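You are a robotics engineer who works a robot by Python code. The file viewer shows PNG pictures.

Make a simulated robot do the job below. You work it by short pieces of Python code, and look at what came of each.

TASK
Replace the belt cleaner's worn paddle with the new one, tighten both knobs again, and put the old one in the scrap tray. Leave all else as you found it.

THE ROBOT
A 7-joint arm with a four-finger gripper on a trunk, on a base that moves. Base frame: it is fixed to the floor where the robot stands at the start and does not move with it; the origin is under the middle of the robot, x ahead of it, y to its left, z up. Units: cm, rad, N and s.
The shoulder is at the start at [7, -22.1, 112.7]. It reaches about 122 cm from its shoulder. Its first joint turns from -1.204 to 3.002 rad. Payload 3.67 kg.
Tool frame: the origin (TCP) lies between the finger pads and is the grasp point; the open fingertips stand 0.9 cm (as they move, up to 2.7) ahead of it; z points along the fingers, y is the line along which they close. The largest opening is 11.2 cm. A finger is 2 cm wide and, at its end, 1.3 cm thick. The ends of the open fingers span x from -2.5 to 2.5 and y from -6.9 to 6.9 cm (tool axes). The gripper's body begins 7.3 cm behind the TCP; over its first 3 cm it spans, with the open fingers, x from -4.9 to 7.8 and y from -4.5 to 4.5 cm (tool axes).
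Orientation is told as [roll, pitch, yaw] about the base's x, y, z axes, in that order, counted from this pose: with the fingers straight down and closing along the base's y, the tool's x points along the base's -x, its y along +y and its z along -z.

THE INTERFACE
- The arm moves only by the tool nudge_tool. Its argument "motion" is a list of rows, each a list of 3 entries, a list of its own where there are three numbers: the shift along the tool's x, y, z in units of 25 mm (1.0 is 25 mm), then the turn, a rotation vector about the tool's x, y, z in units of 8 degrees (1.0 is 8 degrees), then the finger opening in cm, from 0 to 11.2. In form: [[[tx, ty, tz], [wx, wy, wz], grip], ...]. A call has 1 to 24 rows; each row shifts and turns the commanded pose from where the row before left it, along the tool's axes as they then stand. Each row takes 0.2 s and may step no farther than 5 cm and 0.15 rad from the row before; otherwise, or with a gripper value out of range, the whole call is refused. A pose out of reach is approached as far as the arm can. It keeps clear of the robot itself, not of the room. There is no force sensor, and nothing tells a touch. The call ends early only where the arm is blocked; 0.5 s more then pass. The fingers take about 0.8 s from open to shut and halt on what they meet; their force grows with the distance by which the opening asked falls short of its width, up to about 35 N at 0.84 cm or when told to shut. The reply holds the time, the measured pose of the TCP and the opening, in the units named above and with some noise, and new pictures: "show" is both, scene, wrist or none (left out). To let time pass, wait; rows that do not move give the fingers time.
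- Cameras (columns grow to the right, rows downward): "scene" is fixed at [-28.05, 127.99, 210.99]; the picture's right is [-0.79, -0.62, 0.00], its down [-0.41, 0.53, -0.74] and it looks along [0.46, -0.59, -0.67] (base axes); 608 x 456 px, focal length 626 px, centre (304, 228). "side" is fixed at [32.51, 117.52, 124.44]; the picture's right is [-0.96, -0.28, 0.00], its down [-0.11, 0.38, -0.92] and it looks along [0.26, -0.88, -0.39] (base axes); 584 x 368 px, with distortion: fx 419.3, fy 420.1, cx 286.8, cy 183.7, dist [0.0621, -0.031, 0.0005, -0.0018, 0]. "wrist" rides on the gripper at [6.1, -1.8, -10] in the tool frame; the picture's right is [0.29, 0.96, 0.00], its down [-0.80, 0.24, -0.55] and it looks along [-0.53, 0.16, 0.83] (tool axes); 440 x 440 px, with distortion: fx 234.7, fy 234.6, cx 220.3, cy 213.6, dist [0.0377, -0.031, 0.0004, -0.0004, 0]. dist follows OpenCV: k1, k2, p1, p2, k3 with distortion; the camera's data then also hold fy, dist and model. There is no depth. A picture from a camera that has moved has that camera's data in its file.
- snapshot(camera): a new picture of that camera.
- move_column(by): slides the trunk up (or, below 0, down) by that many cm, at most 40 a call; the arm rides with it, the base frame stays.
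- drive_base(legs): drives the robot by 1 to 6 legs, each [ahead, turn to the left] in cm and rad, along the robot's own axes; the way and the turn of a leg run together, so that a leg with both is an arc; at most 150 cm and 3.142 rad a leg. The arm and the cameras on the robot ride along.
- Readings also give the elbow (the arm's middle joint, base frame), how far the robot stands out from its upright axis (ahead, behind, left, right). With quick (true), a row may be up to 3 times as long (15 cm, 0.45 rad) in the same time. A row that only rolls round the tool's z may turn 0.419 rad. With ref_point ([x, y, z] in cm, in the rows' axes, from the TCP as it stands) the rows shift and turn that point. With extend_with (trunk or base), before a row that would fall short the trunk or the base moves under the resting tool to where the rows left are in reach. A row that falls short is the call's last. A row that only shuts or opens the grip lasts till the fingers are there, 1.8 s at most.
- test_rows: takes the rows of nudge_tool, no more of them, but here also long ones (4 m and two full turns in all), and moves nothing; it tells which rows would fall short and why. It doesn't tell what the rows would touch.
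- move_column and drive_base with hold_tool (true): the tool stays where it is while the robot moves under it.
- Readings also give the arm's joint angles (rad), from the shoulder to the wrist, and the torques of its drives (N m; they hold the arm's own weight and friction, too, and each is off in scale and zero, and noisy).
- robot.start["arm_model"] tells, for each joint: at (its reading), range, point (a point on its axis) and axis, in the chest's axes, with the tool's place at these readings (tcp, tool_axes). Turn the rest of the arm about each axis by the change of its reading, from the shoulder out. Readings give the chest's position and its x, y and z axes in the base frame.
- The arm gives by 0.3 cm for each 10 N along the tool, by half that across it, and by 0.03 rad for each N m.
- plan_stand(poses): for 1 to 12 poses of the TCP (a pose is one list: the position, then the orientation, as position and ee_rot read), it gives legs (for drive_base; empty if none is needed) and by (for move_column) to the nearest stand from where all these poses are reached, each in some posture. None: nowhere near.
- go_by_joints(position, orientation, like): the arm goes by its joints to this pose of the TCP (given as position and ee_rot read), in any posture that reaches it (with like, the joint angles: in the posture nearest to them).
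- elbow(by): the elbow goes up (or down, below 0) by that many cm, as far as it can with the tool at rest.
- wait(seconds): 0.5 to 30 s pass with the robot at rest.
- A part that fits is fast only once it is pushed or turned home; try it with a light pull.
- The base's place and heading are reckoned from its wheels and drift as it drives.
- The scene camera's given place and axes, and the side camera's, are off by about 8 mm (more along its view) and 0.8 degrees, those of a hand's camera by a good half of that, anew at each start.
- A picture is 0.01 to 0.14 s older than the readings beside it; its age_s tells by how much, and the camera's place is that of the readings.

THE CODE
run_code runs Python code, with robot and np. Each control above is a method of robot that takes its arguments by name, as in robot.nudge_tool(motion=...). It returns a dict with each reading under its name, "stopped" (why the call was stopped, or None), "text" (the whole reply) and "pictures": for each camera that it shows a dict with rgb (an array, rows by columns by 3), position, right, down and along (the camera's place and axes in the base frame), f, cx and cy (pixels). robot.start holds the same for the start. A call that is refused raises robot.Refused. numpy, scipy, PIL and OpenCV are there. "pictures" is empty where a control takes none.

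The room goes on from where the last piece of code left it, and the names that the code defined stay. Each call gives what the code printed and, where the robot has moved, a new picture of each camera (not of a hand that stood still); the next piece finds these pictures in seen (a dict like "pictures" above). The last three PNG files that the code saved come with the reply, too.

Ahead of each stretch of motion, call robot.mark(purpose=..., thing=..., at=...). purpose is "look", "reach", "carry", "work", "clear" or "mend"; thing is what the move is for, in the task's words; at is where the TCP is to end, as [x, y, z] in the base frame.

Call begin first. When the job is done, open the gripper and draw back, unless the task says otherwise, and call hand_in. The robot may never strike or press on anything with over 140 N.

Request:
begin()

```text
The code runs in /workdir/runs/start0.
time_s: 0.0
position: [48.1, 24.34, 108.38]
ee_rot: [0.0, 0.001, -0.001]
grip_width: 11.19
joint angles: [2.084, 0.086, 1.478, 1.89, 2.049, 1.379, -1.407]
joint torques: [44.43, 7.22, 14.83, -11.54, -0.45, -0.24, 0.7]
elbow: [52.45, -22.78, 137.82]
trunk travel left (down, up): [-57.5, 26.5]
robot x, y, heading: [-0.12, -0.29, -0.003]
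stands out: [61.2, 28.0, 32.2, 30.6]
chest position: [-0.01, 0.04, 112.69]
chest axes: [[1.0, 0.0, -0.0002], [0.0, 1.0, 0.0001], [0.0002, -0.0001, 1.0]]
at 0 s; pictures: scene, wrist, side
```

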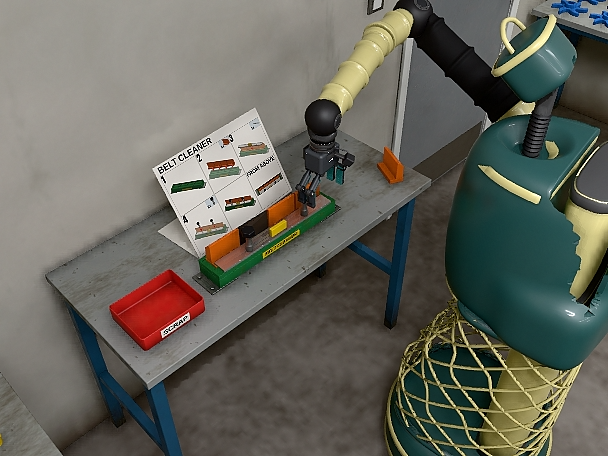

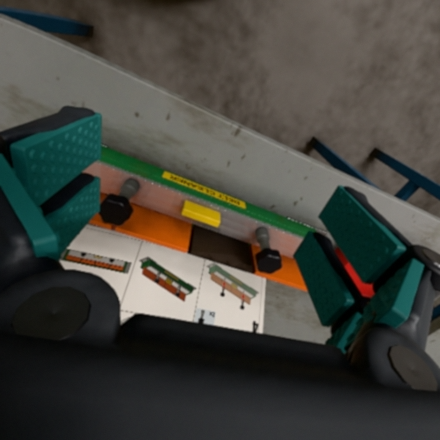

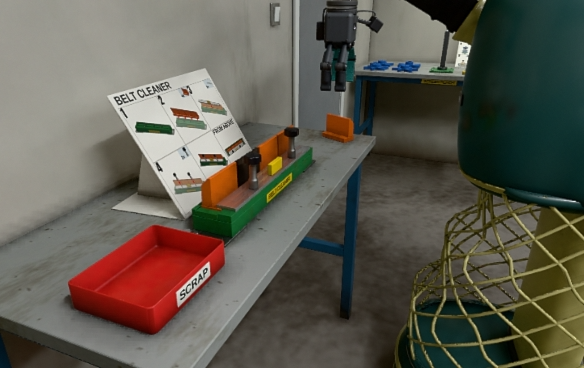

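```python
from PIL import Image
import cv2, pprint
S=robot.start
print(S.keys())
print(S['text'])
pprint.pprint(S['arm_model'])
for k,p in S['pictures'].items():
    print(k,{a:b for a,b in p.items() if a!='rgb'})
def crop(p,box,s,name):
    im=Image.fromarray(p['rgb'] if isinstance(p,dict) else p).crop(box)
    im=im.resize((int(im.width*s),int(im.height*s)),Image.BICUBIC); im.save(name)
P=S['pictures']
crop(P['scene'],(140,95,360,305),5,'a.png')
crop(P['side'],(95,55,365,255),4.5,'b.png')
crop(P['wrist'],(40,120,380,350),3.5,'c.png')
```

```text
dict_keys(['stopped', 'text', 'time_s', 'position', 'ee_rot', 'grip_width', 'joint angles', 'joint torques', 'elbow', 'trunk travel left (down, up)', 'robot x, y, heading', 'stands out', 'chest position', 'chest axes', 'pictures', 'arm_model'])
time_s: 0.0
position: [48.1, 24.34, 108.38]
ee_rot: [0.0, 0.001, -0.001]
grip_width: 11.19
joint angles: [2.084, 0.086, 1.478, 1.89, 2.049, 1.379, -1.407]
joint torques: [44.43, 7.22, 14.83, -11.54, -0.45, -0.24, 0.7]
elbow: [52.45, -22.78, 137.82]
trunk travel left (down, up): [-57.5, 26.5]
robot x, y, heading: [-0.12, -0.29, -0.003]
stands out: [61.2, 28.0, 32.2, 30.6]
chest position: [-0.01, 0.04, 112.69]
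chest axes: [[1.0, 0.0, -0.0002], [0.0, 1.0, 0.0001], [0.0002, -0.0001, 1.0]]
{'at': [2.08392, 0.08535, 1.47847, 1.89002, 2.04884, 1.37933, -1.40674],
 'axis': [[0.0, -1.0, 0.0001],
          [0.491, -0.0001, -0.8711],
          [0.868, -0.0852, 0.4893],
          [-0.4821, 0.0919, 0.8713],
          [-0.1593, 0.9687, -0.1903],
          [-0.9867, -0.1624, -0.0008],
          [0.0008, 0.0001, -1.0]],
 'point': [[6.98, -13.6, 0.01],
           [6.98, -22.13, 0.01],
           [20.52, -23.46, 7.64],
           [52.55, -22.94, 25.31],
           [53.25, -7.21, 24.04],
           [48.05, 24.41, 17.83],
           [48.06, 24.41, 12.33]],
 'range': [[-1.15192, 2.96706],
           [-0.40143, 2.56563],
           [-2.56563, 2.56563],
           [0.03491, 2.51327],
           [-2.86234, 2.86234],
           [-2.00713, 2.00713],
           [-3.00197, 3.00197]],
 'slides': [False, False, False, False, False, False, False],
 'tcp': [48.07, 24.41, -4.32],
 'tool_axes': [[-1.0, 0.0009, -0.0008],
               [0.0009, 1.0, 0.0001],
               [0.0008, 0.0001, -1.0]]}
scene {'position': array([-28.05, 127.99, 210.99]), 'right': array([-0.787 , -0.6169,  0.    ]), 'down': array([-0.4126,  0.5264, -0.7434]), 'along': array([ 0.4586, -0.5851, -0.6688]), 'f': 626.4, 'cx': 304.0, 'cy': 228.0, 'age_s': 0.038}
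wrist {'position': array([ 42.01,  22.42, 118.31]), 'right': array([-2.856e-01,  9.583e-01, -8.000e-04]), 'down': array([0.7975, 0.2381, 0.5543]), 'along': array([ 0.5314,  0.1577, -0.8323]), 'f': 234.7, 'cx': 220.3, 'cy': 213.6, 'fy': 234.6, 'dist': array([ 0.0377, -0.031 ,  0.0004, -0.0004,  0.    ]), 'model': 'radial', 'age_s': 0.031}
side {'position': array([ 32.51, 117.52, 124.44]), 'right': array([-0.9601, -0.2797,  0.    ]), 'down': array([-0.1105,  0.3791, -0.9187]), 'along': array([ 0.257 , -0.8821, -0.3948]), 'f': 419.3, 'cx': 286.8, 'cy': 183.7, 'fy': 420.1, 'dist': array([ 0.0621, -0.031 ,  0.0005, -0.0018,  0.    ]), 'model': 'radial', 'age_s': 0.036}
at 0 s; pictures: a.png, b.png, c.png
```

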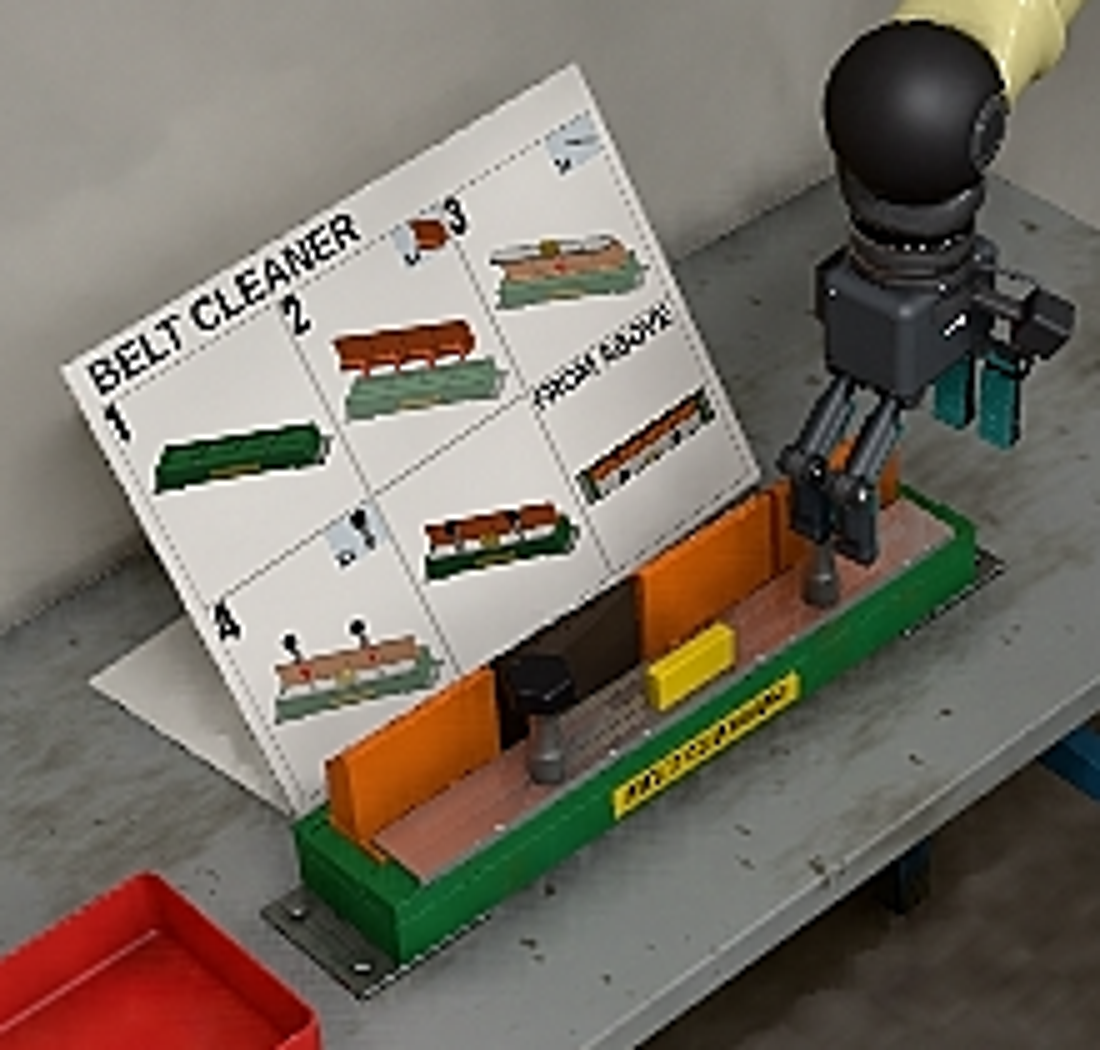

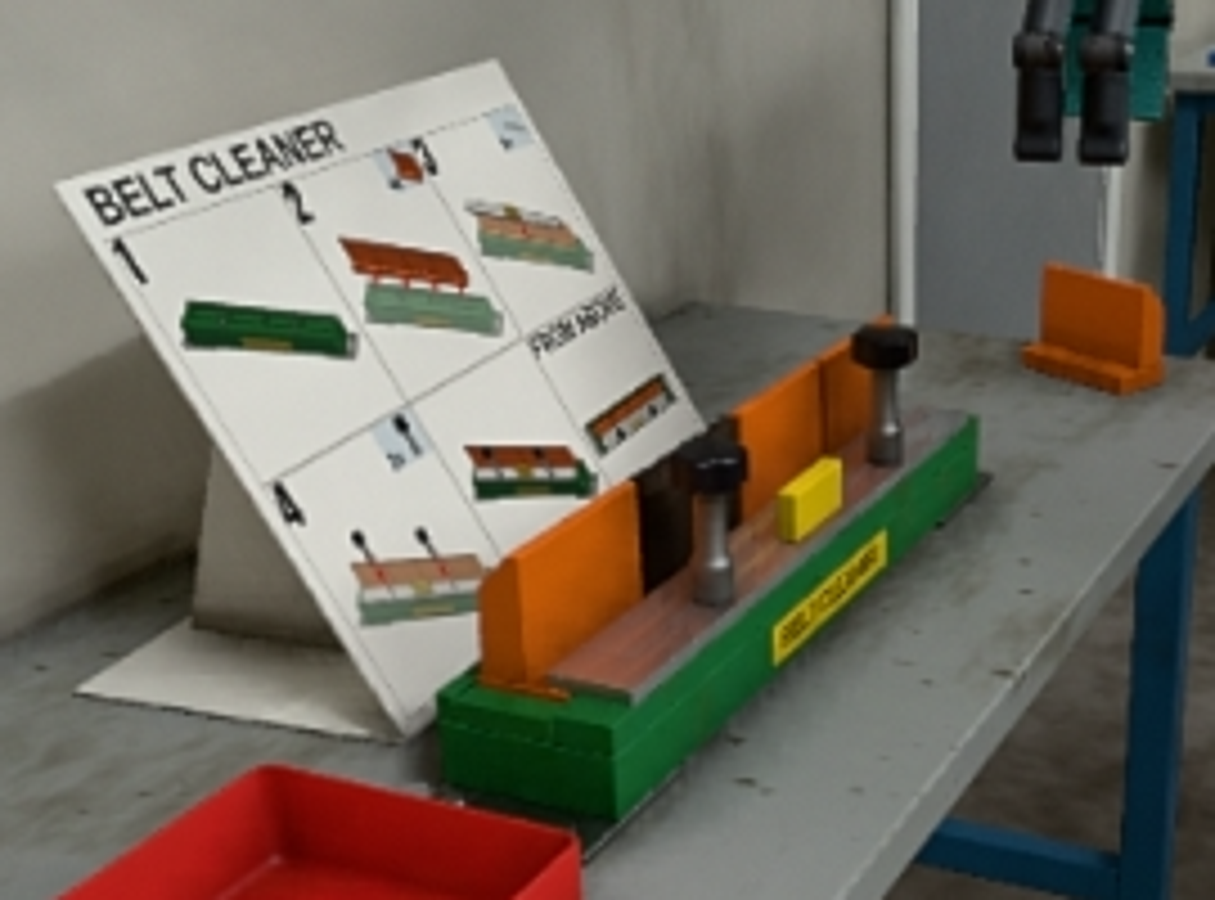

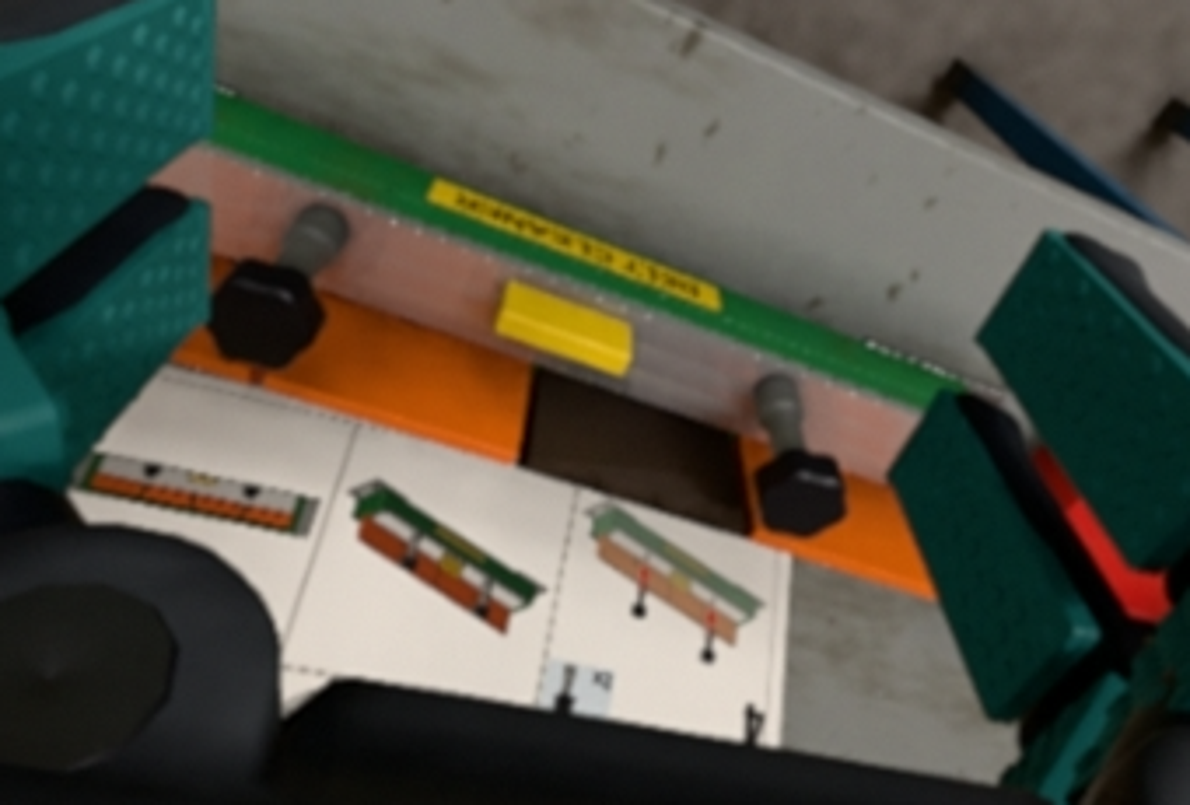

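```python
import time
def avg(cam,n=8):
    ps=[robot.snapshot(camera=cam)['pictures'][cam] for _ in range(n)]
    p=dict(ps[-1]); p['rgb']=np.clip(np.mean([q['rgb'].astype(float) for q in ps],0)+.5,0,255).astype(np.uint8)
    return p
t=time.time()
A={c:avg(c,8) for c in ['scene','side','wrist']}
print(time.time()-t)
def crop(p,box,s,name,grid=0,gam=1.0):
    a=p['rgb'] if isinstance(p,dict) else p
    if gam!=1: a=(255*(a/255.)**gam).astype(np.uint8)
    im=Image.fromarray(a).crop(box)
    im=im.resize((int(im.width*s),int(im.height*s)),Image.LANCZOS)
    if grid:
        from PIL import ImageDraw
        d=ImageDraw.Draw(im)
        for x in range((box[0]//grid+1)*grid,box[2],grid):
            X=(x-box[0]+.5)*s; d.line([X,0,X,8],fill=(0,255,255)); d.text((X+2,8),str(x),fill=(0,255,255))
            for y in range((box[1]//grid+1)*grid,box[3],grid):
                Y=(y-box[1]+.5)*s; d.line([X-2,Y,X+2,Y],fill=(0,255,255)); d.line([X,Y-2,X,Y+2],fill=(0,255,255))
        for y in range((box[1]//grid+1)*grid,box[3],grid):
            Y=(y-box[1]+.5)*s; d.text((2,Y-5),str(y),fill=(0,255,255))
    if name: im.save(name)
    return im
crop(A['scene'],(150,105,300,260),7,'a.png')
crop(A['side'],(180,110,365,250),6.5,'b.png',10)
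crop(A['scene'],(190,135,420,300),5.5,'c.png',10)
```

```text
12.543029069900513
at 0 s; pictures: a.png, b.png, c.png
```

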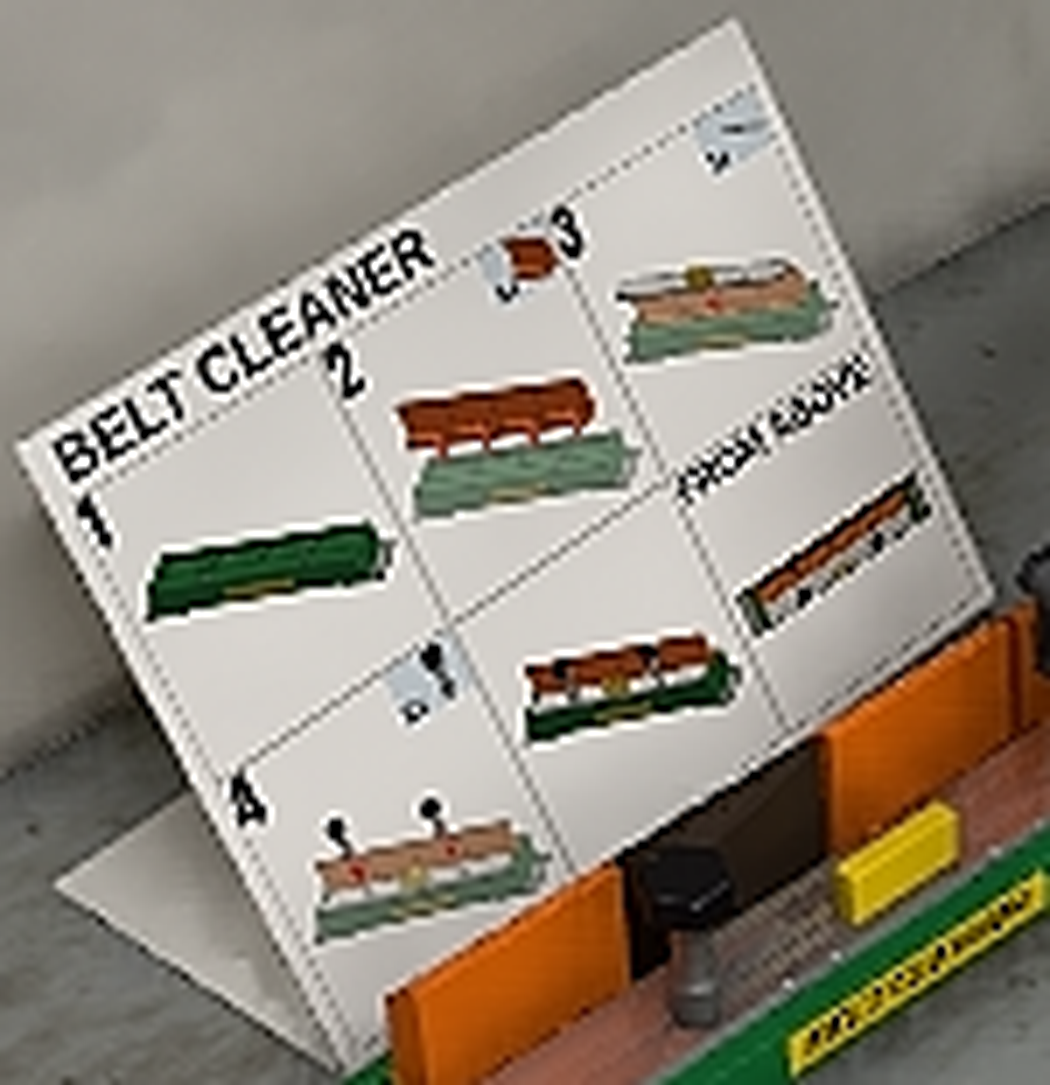

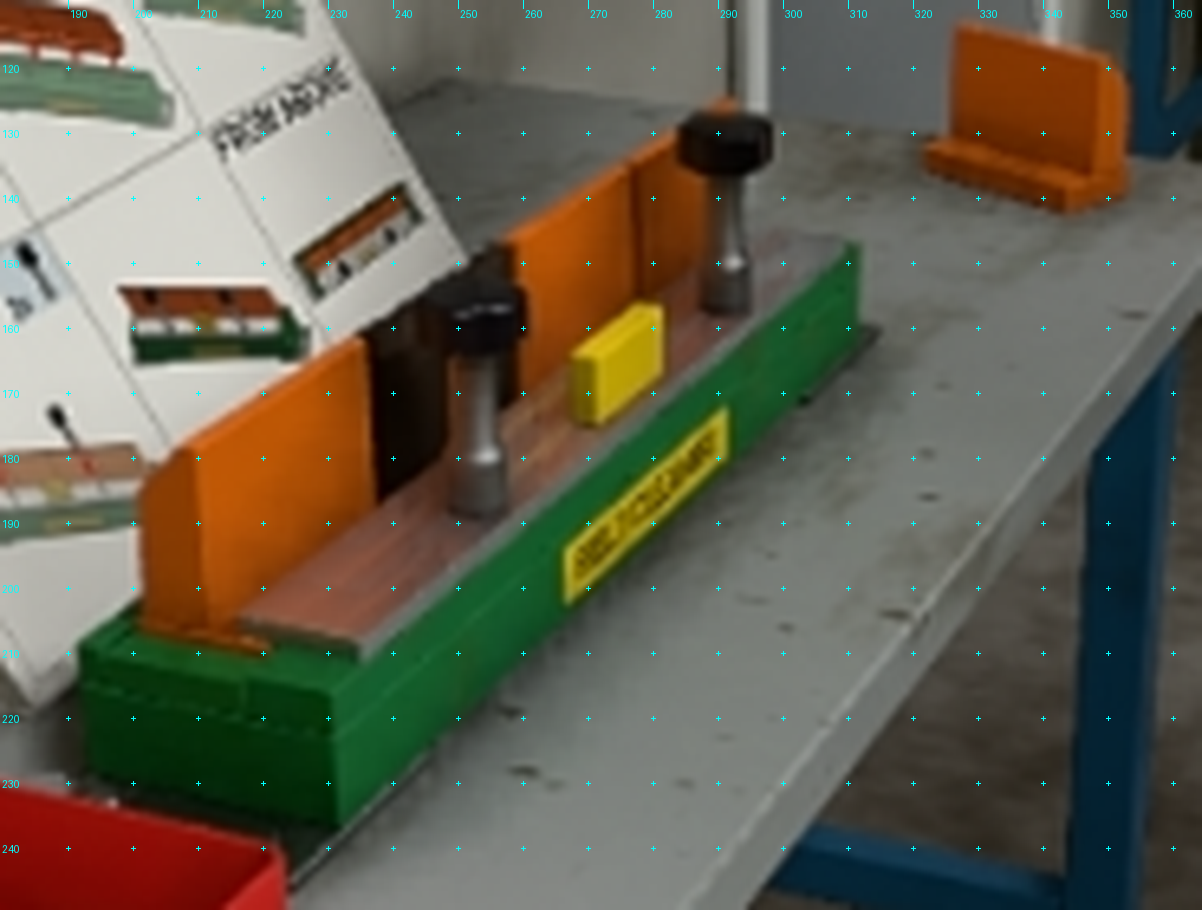

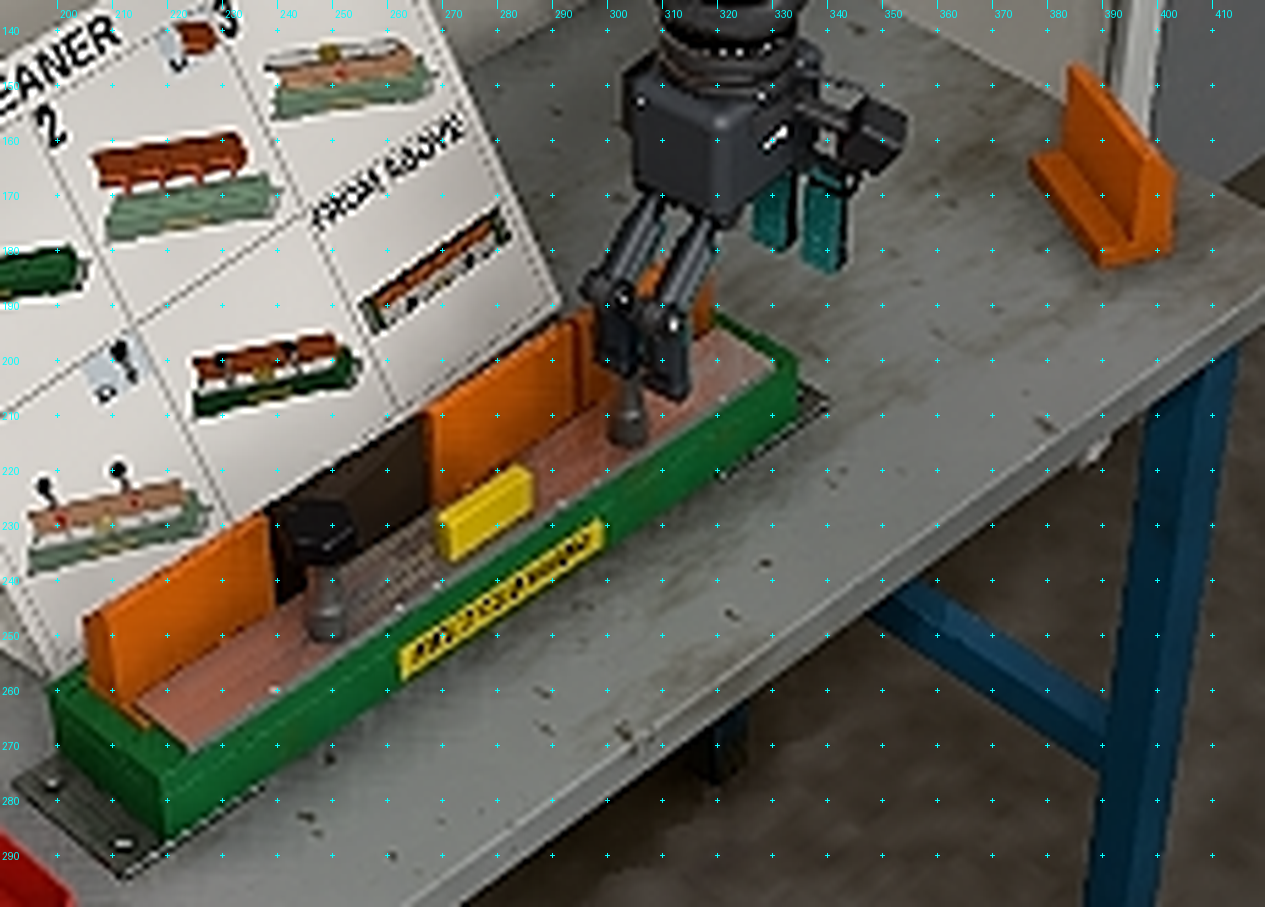

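```python
def K(p): return np.array([[p['f'],0,p['cx']],[0,p.get('fy',p['f']),p['cy']],[0,0,1.]])
def Rc(p):
    M=np.array([p['right'],p['down'],p['along']],float); u,s,vt=np.linalg.svd(M); return u@vt
def ray(p,uv):
    d=np.array(p.get('dist',np.zeros(5)),float)
    n=cv2.undistortPointsIter(np.array([[uv]],float),K(p),d,None,None,(cv2.TERM_CRITERIA_COUNT|cv2.TERM_CRITERIA_EPS,50,1e-9))[0,0]
    v=Rc(p).T@np.array([n[0],n[1],1.]); return np.array(p['position'],float),v/np.linalg.norm(v)
def proj(p,X):
    X=np.atleast_2d(np.array(X,float)); c=(X-p['position'])@Rc(p).T
    d=np.array(p.get('dist',np.zeros(5)),float)
    x=c[:,0]/c[:,2]; y=c[:,1]/c[:,2]; r2=x*x+y*y; k=1+d[0]*r2+d[1]*r2*r2+d[4]*r2**3
    xx=x*k+2*d[2]*x*y+d[3]*(r2+2*x*x); yy=y*k+d[2]*(r2+2*y*y)+2*d[3]*x*y
    o=np.stack([xx*p['f']+p['cx'],yy*p.get('fy',p['f'])+p['cy']],1)
    return o[0] if len(o)==1 else o
def tri(*obs):
    M=np.zeros((3,3)); b=np.zeros(3); rs=[ray(p,uv) for p,uv in obs]
    for o,v in rs:
        Q=np.eye(3)-np.outer(v,v); M+=Q; b+=Q@o
    X=np.linalg.solve(M,b)
    return X.round(2),[round(float(np.linalg.norm(np.cross(X-o,v))),2) for o,v in rs]
def onz(p,uv,z):
    o,v=ray(p,uv); return (o+v*(z-o[2])/v[2]).round(2)
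crop(A['wrist'],(85,140,205,250),10,'a.png',10,0.7)
crop(A['wrist'],(195,180,315,290),10,'b.png',10,0.7)
crop(A['side'],(235,120,320,200),13,'c.png',10,0.7)
```

```text
at 0 s; pictures: a.png, b.png, c.png
```

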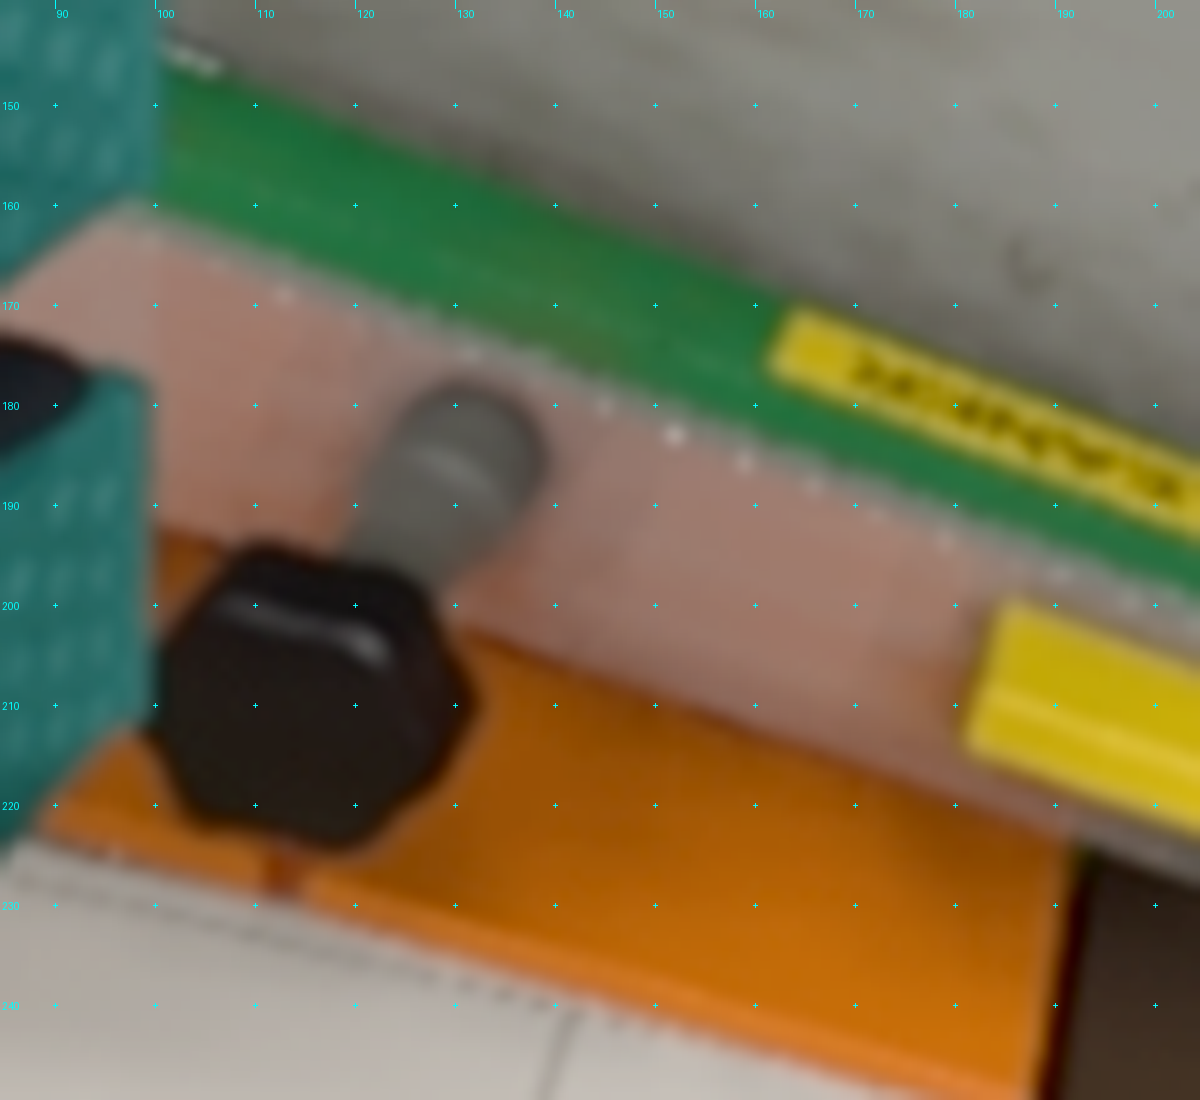

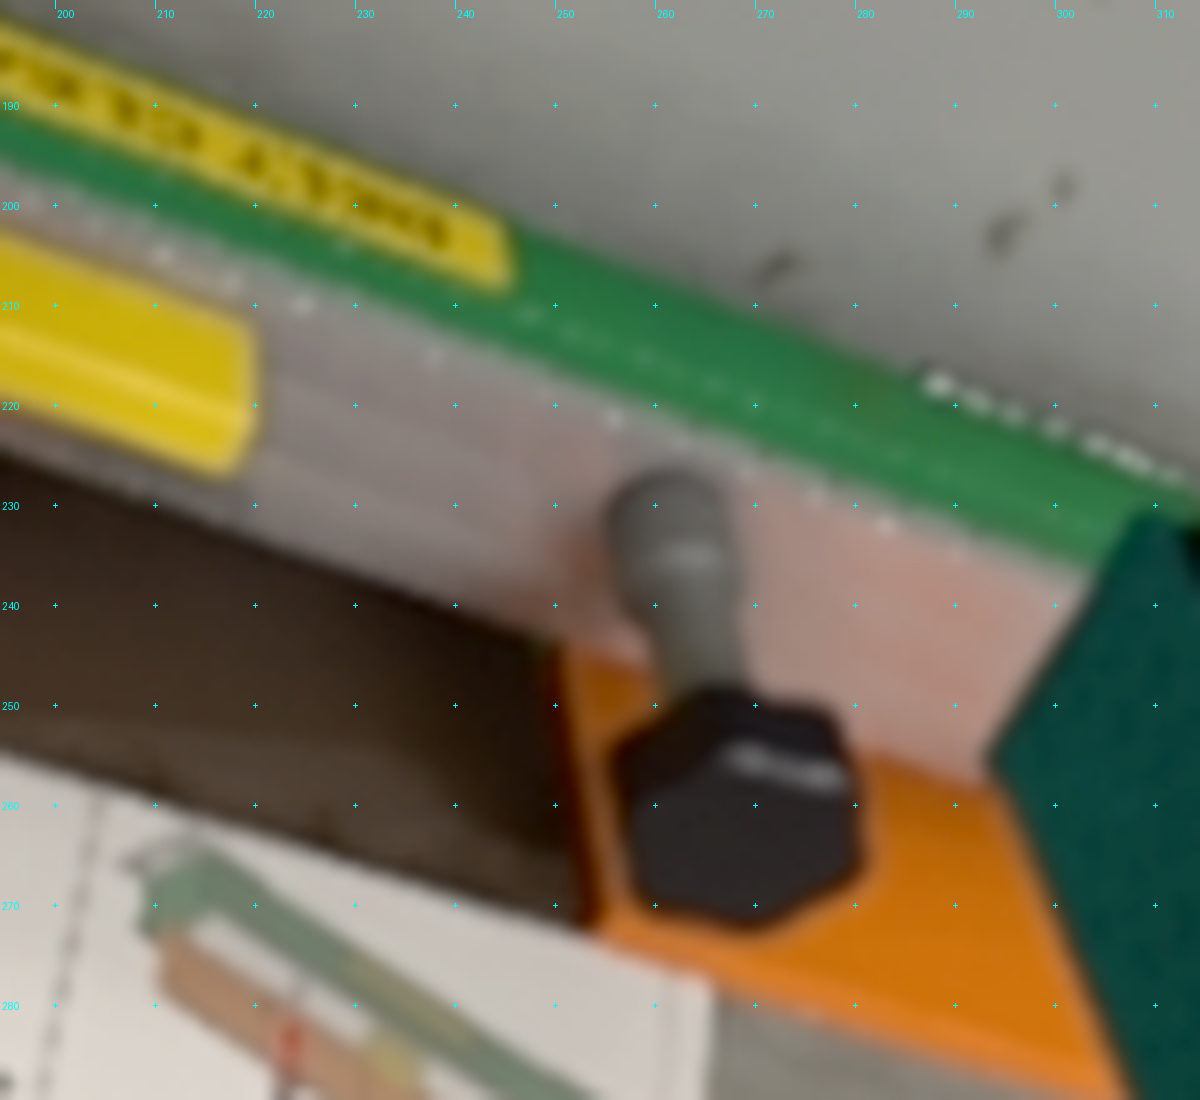

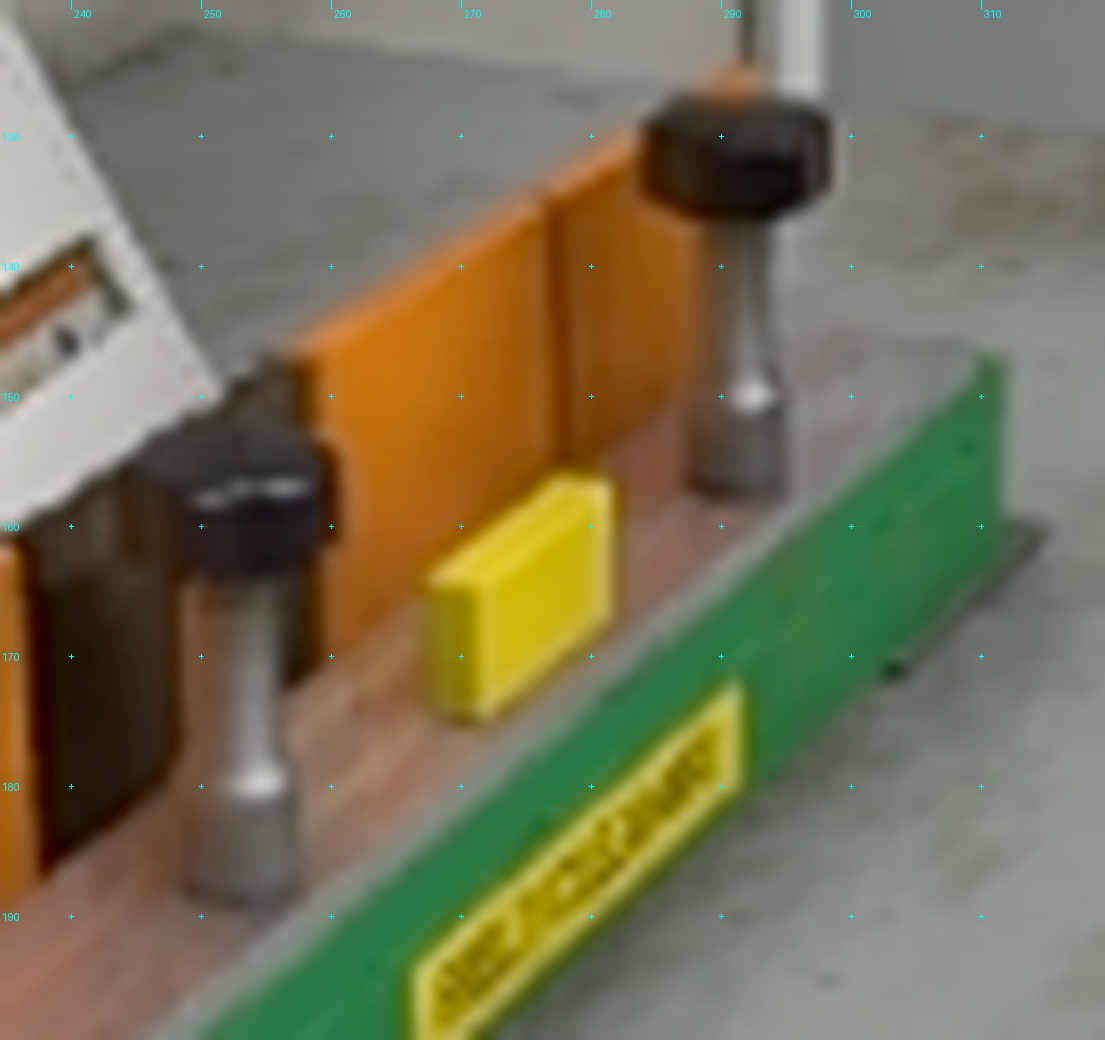

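```python
sc,sd,wr=A['scene'],A['side'],A['wrist']
pts={
'knobL top':[(wr,(269,263.3)),(sd,(252.5,155.3)),(sc,(247.7,229.3))],
'knobR top':[(wr,(113.5,212)),(sd,(291.2,129.2))],
'knobL foot':[(wr,(261.5,232)),(sd,(253.3,187.3)),(sc,(249.2,248.5))],
'knobR foot':[(wr,(131.5,185)),(sd,(291.3,156.5)),(sc,(303.7,213))],
'yel top near-left':[(wr,(219.3,221.5)),(sd,(271,164.8)),(sc,(271.3,229))],
'yel top near-right':[(wr,(183,208.8)),(sd,(281.5,156.8)),(sc,(286.3,220.7))],
'yel bot near-left':[(wr,(219.8,211.5)),(sd,(271.3,175)),(sc,(272,237))],
'yel bot near-right':[(wr,(185,199.3)),(sd,(281.7,166.8)),(sc,(286.5,228))],
'label tl':[(wr,(245.8,209)),(sd,(266.2,194)),(sc,(262.3,253))],
'label tr':[(wr,(161,177)),(sd,(291.5,171.7)),(sc,(299,228.5))],
'pad1 top right':[(wr,(254.8,272.5)),(sd,(235.8,161.5)),(sc,(238,228))],
'pad3 top left':[(wr,(188,247.5)),(sd,(258.5,147)),(sc,(267.3,209.5))],
'pad3 top right':[(wr,(114.5,227)),(sd,(276.3,135.3)),(sc,(293.3,192.7))],
'pad1 top left':[(sd,(209,178.5)),(sc,(208.5,246.5))],
'green near-left top':[(sd,(230.5,215.5)),(sc,(218.5,275.5))],
'green near-left bot':[(sd,(231.5,237.5)),(sc,(219.5,287.3))],
'green far-left top':[(sd,(191.5,209)),(sc,(198.3,259.8))],
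'green near-right top':[(sd,(312,147)),(sc,(334.7,200))],
'bar near-left':[(sd,(234.7,208.7)),(sc,(223.7,270.7))],
'bar far-left':[(sd,(216.3,205)),(sc,(213.5,263))],
'new top far':[(sd,(326.7,113.3)),(sc,(384,146.3))],
'new top near':[(sd,(348.5,118.3)),(sc,(398,166))],
'new toe far':[(sd,(321.3,132)),(sc,(376.7,163.7))],
'new toe near bot':[(sd,(343.5,142.3)),(sc,(390,183.7))],
'new heel near bot':[(sd,(353,139.3)),(sc,(402.5,180))],
}
for k,o in pts.items(): print(k,*tri(*o))
crop(sc,(360,135,430,200),14,'a.png',10,0.8)
crop(sd,(305,100,385,160),14,'b.png',10,0.8)
crop(sc,(30,110,450,400),3,'c.png',20,0.8)
```

```text
knobL top [63.95 36.13 94.02] [0.18, 0.19, 0.3]
knobR top [61.28 14.31 93.91] [0.11, 0.11]
knobL foot [64.02 36.16 86.5 ] [0.17, 0.29, 0.38]
knobR foot [61.37 14.07 86.45] [0.18, 0.14, 0.3]
yel top near-left [62.39 28.09 89.1 ] [0.29, 0.24, 0.43]
yel top near-right [61.52 22.34 89.12] [0.14, 0.13, 0.21]
yel bot near-left [62.24 28.18 86.38] [0.21, 0.21, 0.25]
yel bot near-right [61.49 22.33 86.37] [0.09, 0.1, 0.12]
label tl [62.08 32.9  83.54] [0.14, 0.21, 0.28]
label tr [60.26 17.78 83.51] [0.1, 0.09, 0.17]
pad1 top right [68.12 35.84 92.06] [0.13, 0.2, 0.26]
pad3 top left [66.75 24.44 91.81] [0.45, 0.16, 0.41]
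pad3 top right [65.66 13.68 91.87] [0.33, 0.11, 0.4]
pad1 top left [69.99 45.7  91.45] [0.02, 0.02]
green near-left top [64.81 47.85 84.86] [0.11, 0.11]
green near-left bot [64.98 47.83 79.78] [0.23, 0.23]
green far-left top [74.19 46.57 84.34] [0.01, 0.01]
green near-right top [58.5   1.81 85.42] [0.06, 0.06]
bar near-left [64.58 46.01 85.5 ] [0.04, 0.04]
bar far-left [68.87 45.63 85.58] [0.04, 0.04]
new top far [ 60.43 -29.47  88.02] [0.08, 0.08]
new top near [ 51.19 -22.97  88.12] [0.44, 0.44]
new toe far [ 61.62 -27.47  81.45] [0.09, 0.09]
new toe near bot [ 52.69 -22.33  79.97] [0.0, 0.0]
new heel near bot [ 50.09 -26.31  80.2 ] [0.17, 0.17]
at 0 s; pictures: a.png, b.png, c.png
```

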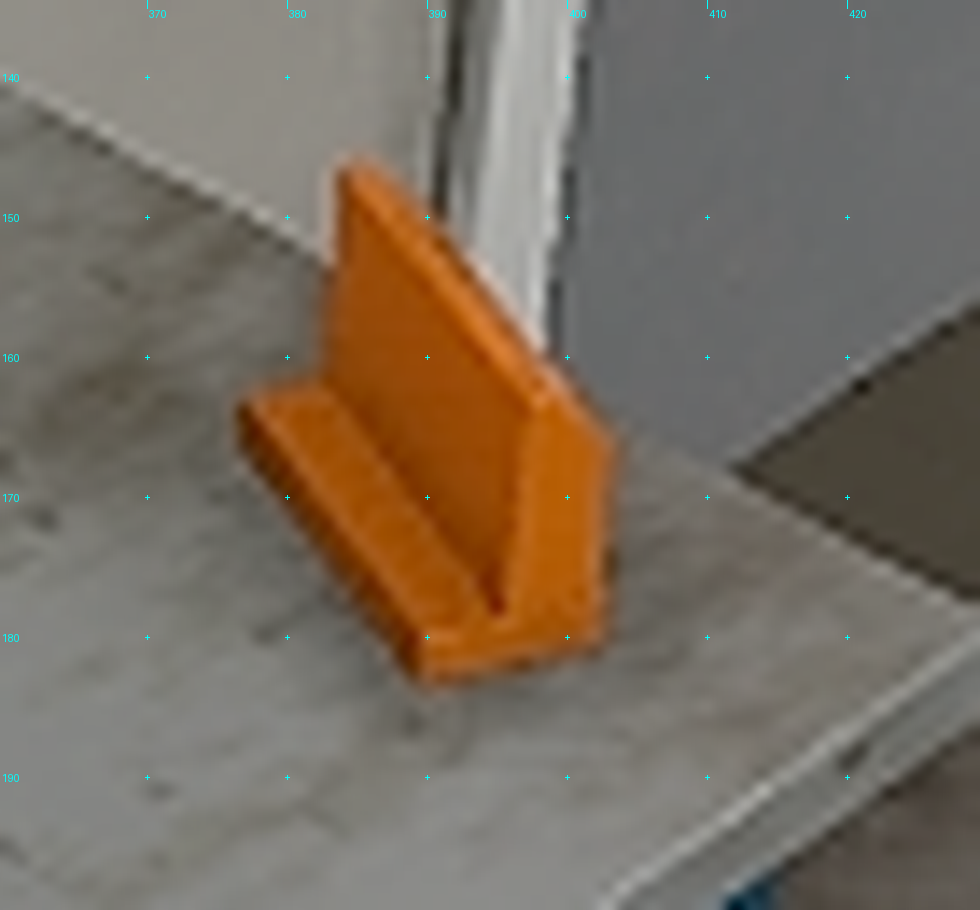

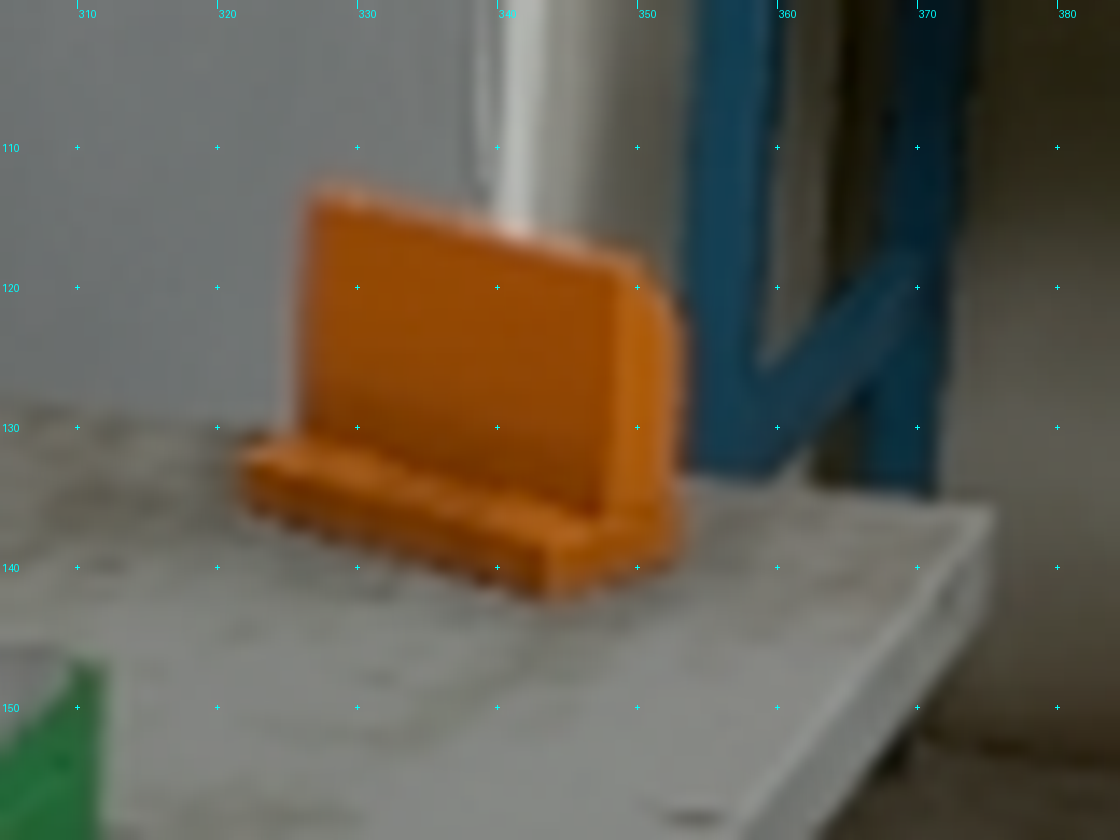

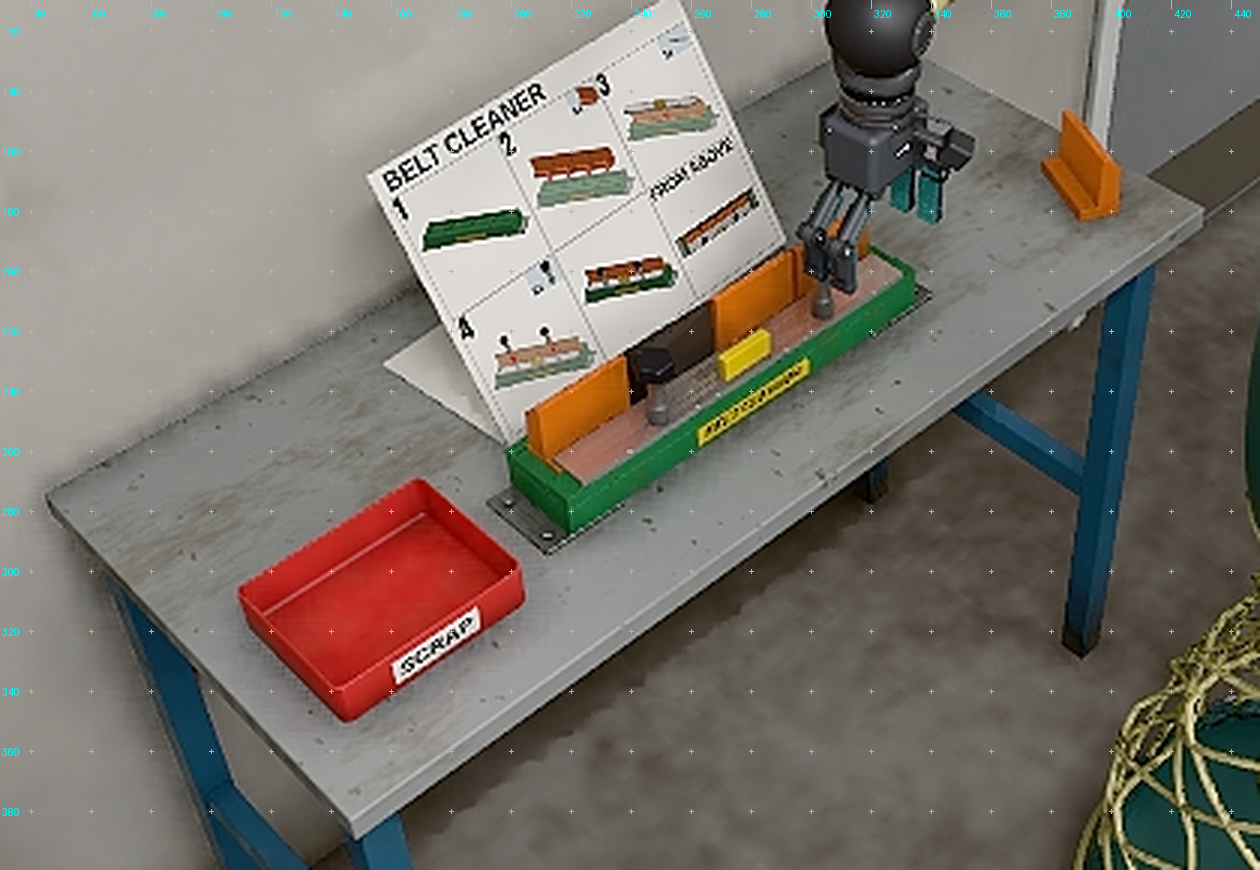

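```python
crop(wr,(50,240,280,345),5.5,'a.png',0,0.8)
crop(sd,(125,70,250,205),8,'b.png',0,0.8)
for k,o in {'chart TL':[(sd,(107,96)),(sc,(152.3,167.7))],'chart TR':[(sd,(205.5,68)),(sc,(255,107.5))],'chart BL':[(sd,(184.5,218.5)),(sc,(199,258))],
 'table near-left':[(sc,(148,384)),(sd,(201,380))]}.items(): print(k,*tri(*o))
for k,uv in {'tab NL':(148,384),'tab NR':(431,180),'tab FL':(45,275),'tab FR':(322,119),'chart foot':(157,231)}.items(): print(k,onz(sc,uv,80))
for k,uv in {'tray1':(109,307),'tray2':(169,269),'tray3':(204,299),'tray4':(143,340)}.items(): print(k,onz(sc,uv,85))
print(tri((sc,(169,269)),(sd,(154,225))),tri((sc,(204,299)),(sd,(224,241))),tri((sc,(143,340)),(sd,(151,309))),tri((sc,(109,307)),(sd,(68,282))))
crop(sd,(305,0,395,100),10,'c.png',10,0.6)
```

```text
chart TL [ 93.27  42.58 106.07] [0.23, 0.23]
chart TR [ 91.34   1.08 106.45] [0.13, 0.13]
chart BL [78.41 42.83 79.56] [0.03, 0.03]
table near-left [54.17 83.11 82.1 ] [0.94, 0.94]
tab NL [56.6  81.92 80.  ]
tab NR [ 42.74 -32.68  80.  ]
tab FL [108.09  75.47  80.  ]
tab FR [ 95.25 -40.63  80.  ]
chart foot [96.89 42.7  80.  ]
tray1 [79.6  74.02 85.  ]
tray2 [77.53 54.64 85.  ]
tray3 [61.87 56.56 85.  ]
tray4 [64.21 75.75 85.  ]
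(array([78.54, 53.93, 83.76]), [0.02, 0.02]) (array([62.62, 55.95, 83.89]), [0.04, 0.04]) (array([65.86, 74.81, 82.71]), [0.03, 0.03]) (array([81.22, 73.37, 83.39]), [0.21, 0.21])
at 0 s; pictures: a.png, b.png, c.png
```

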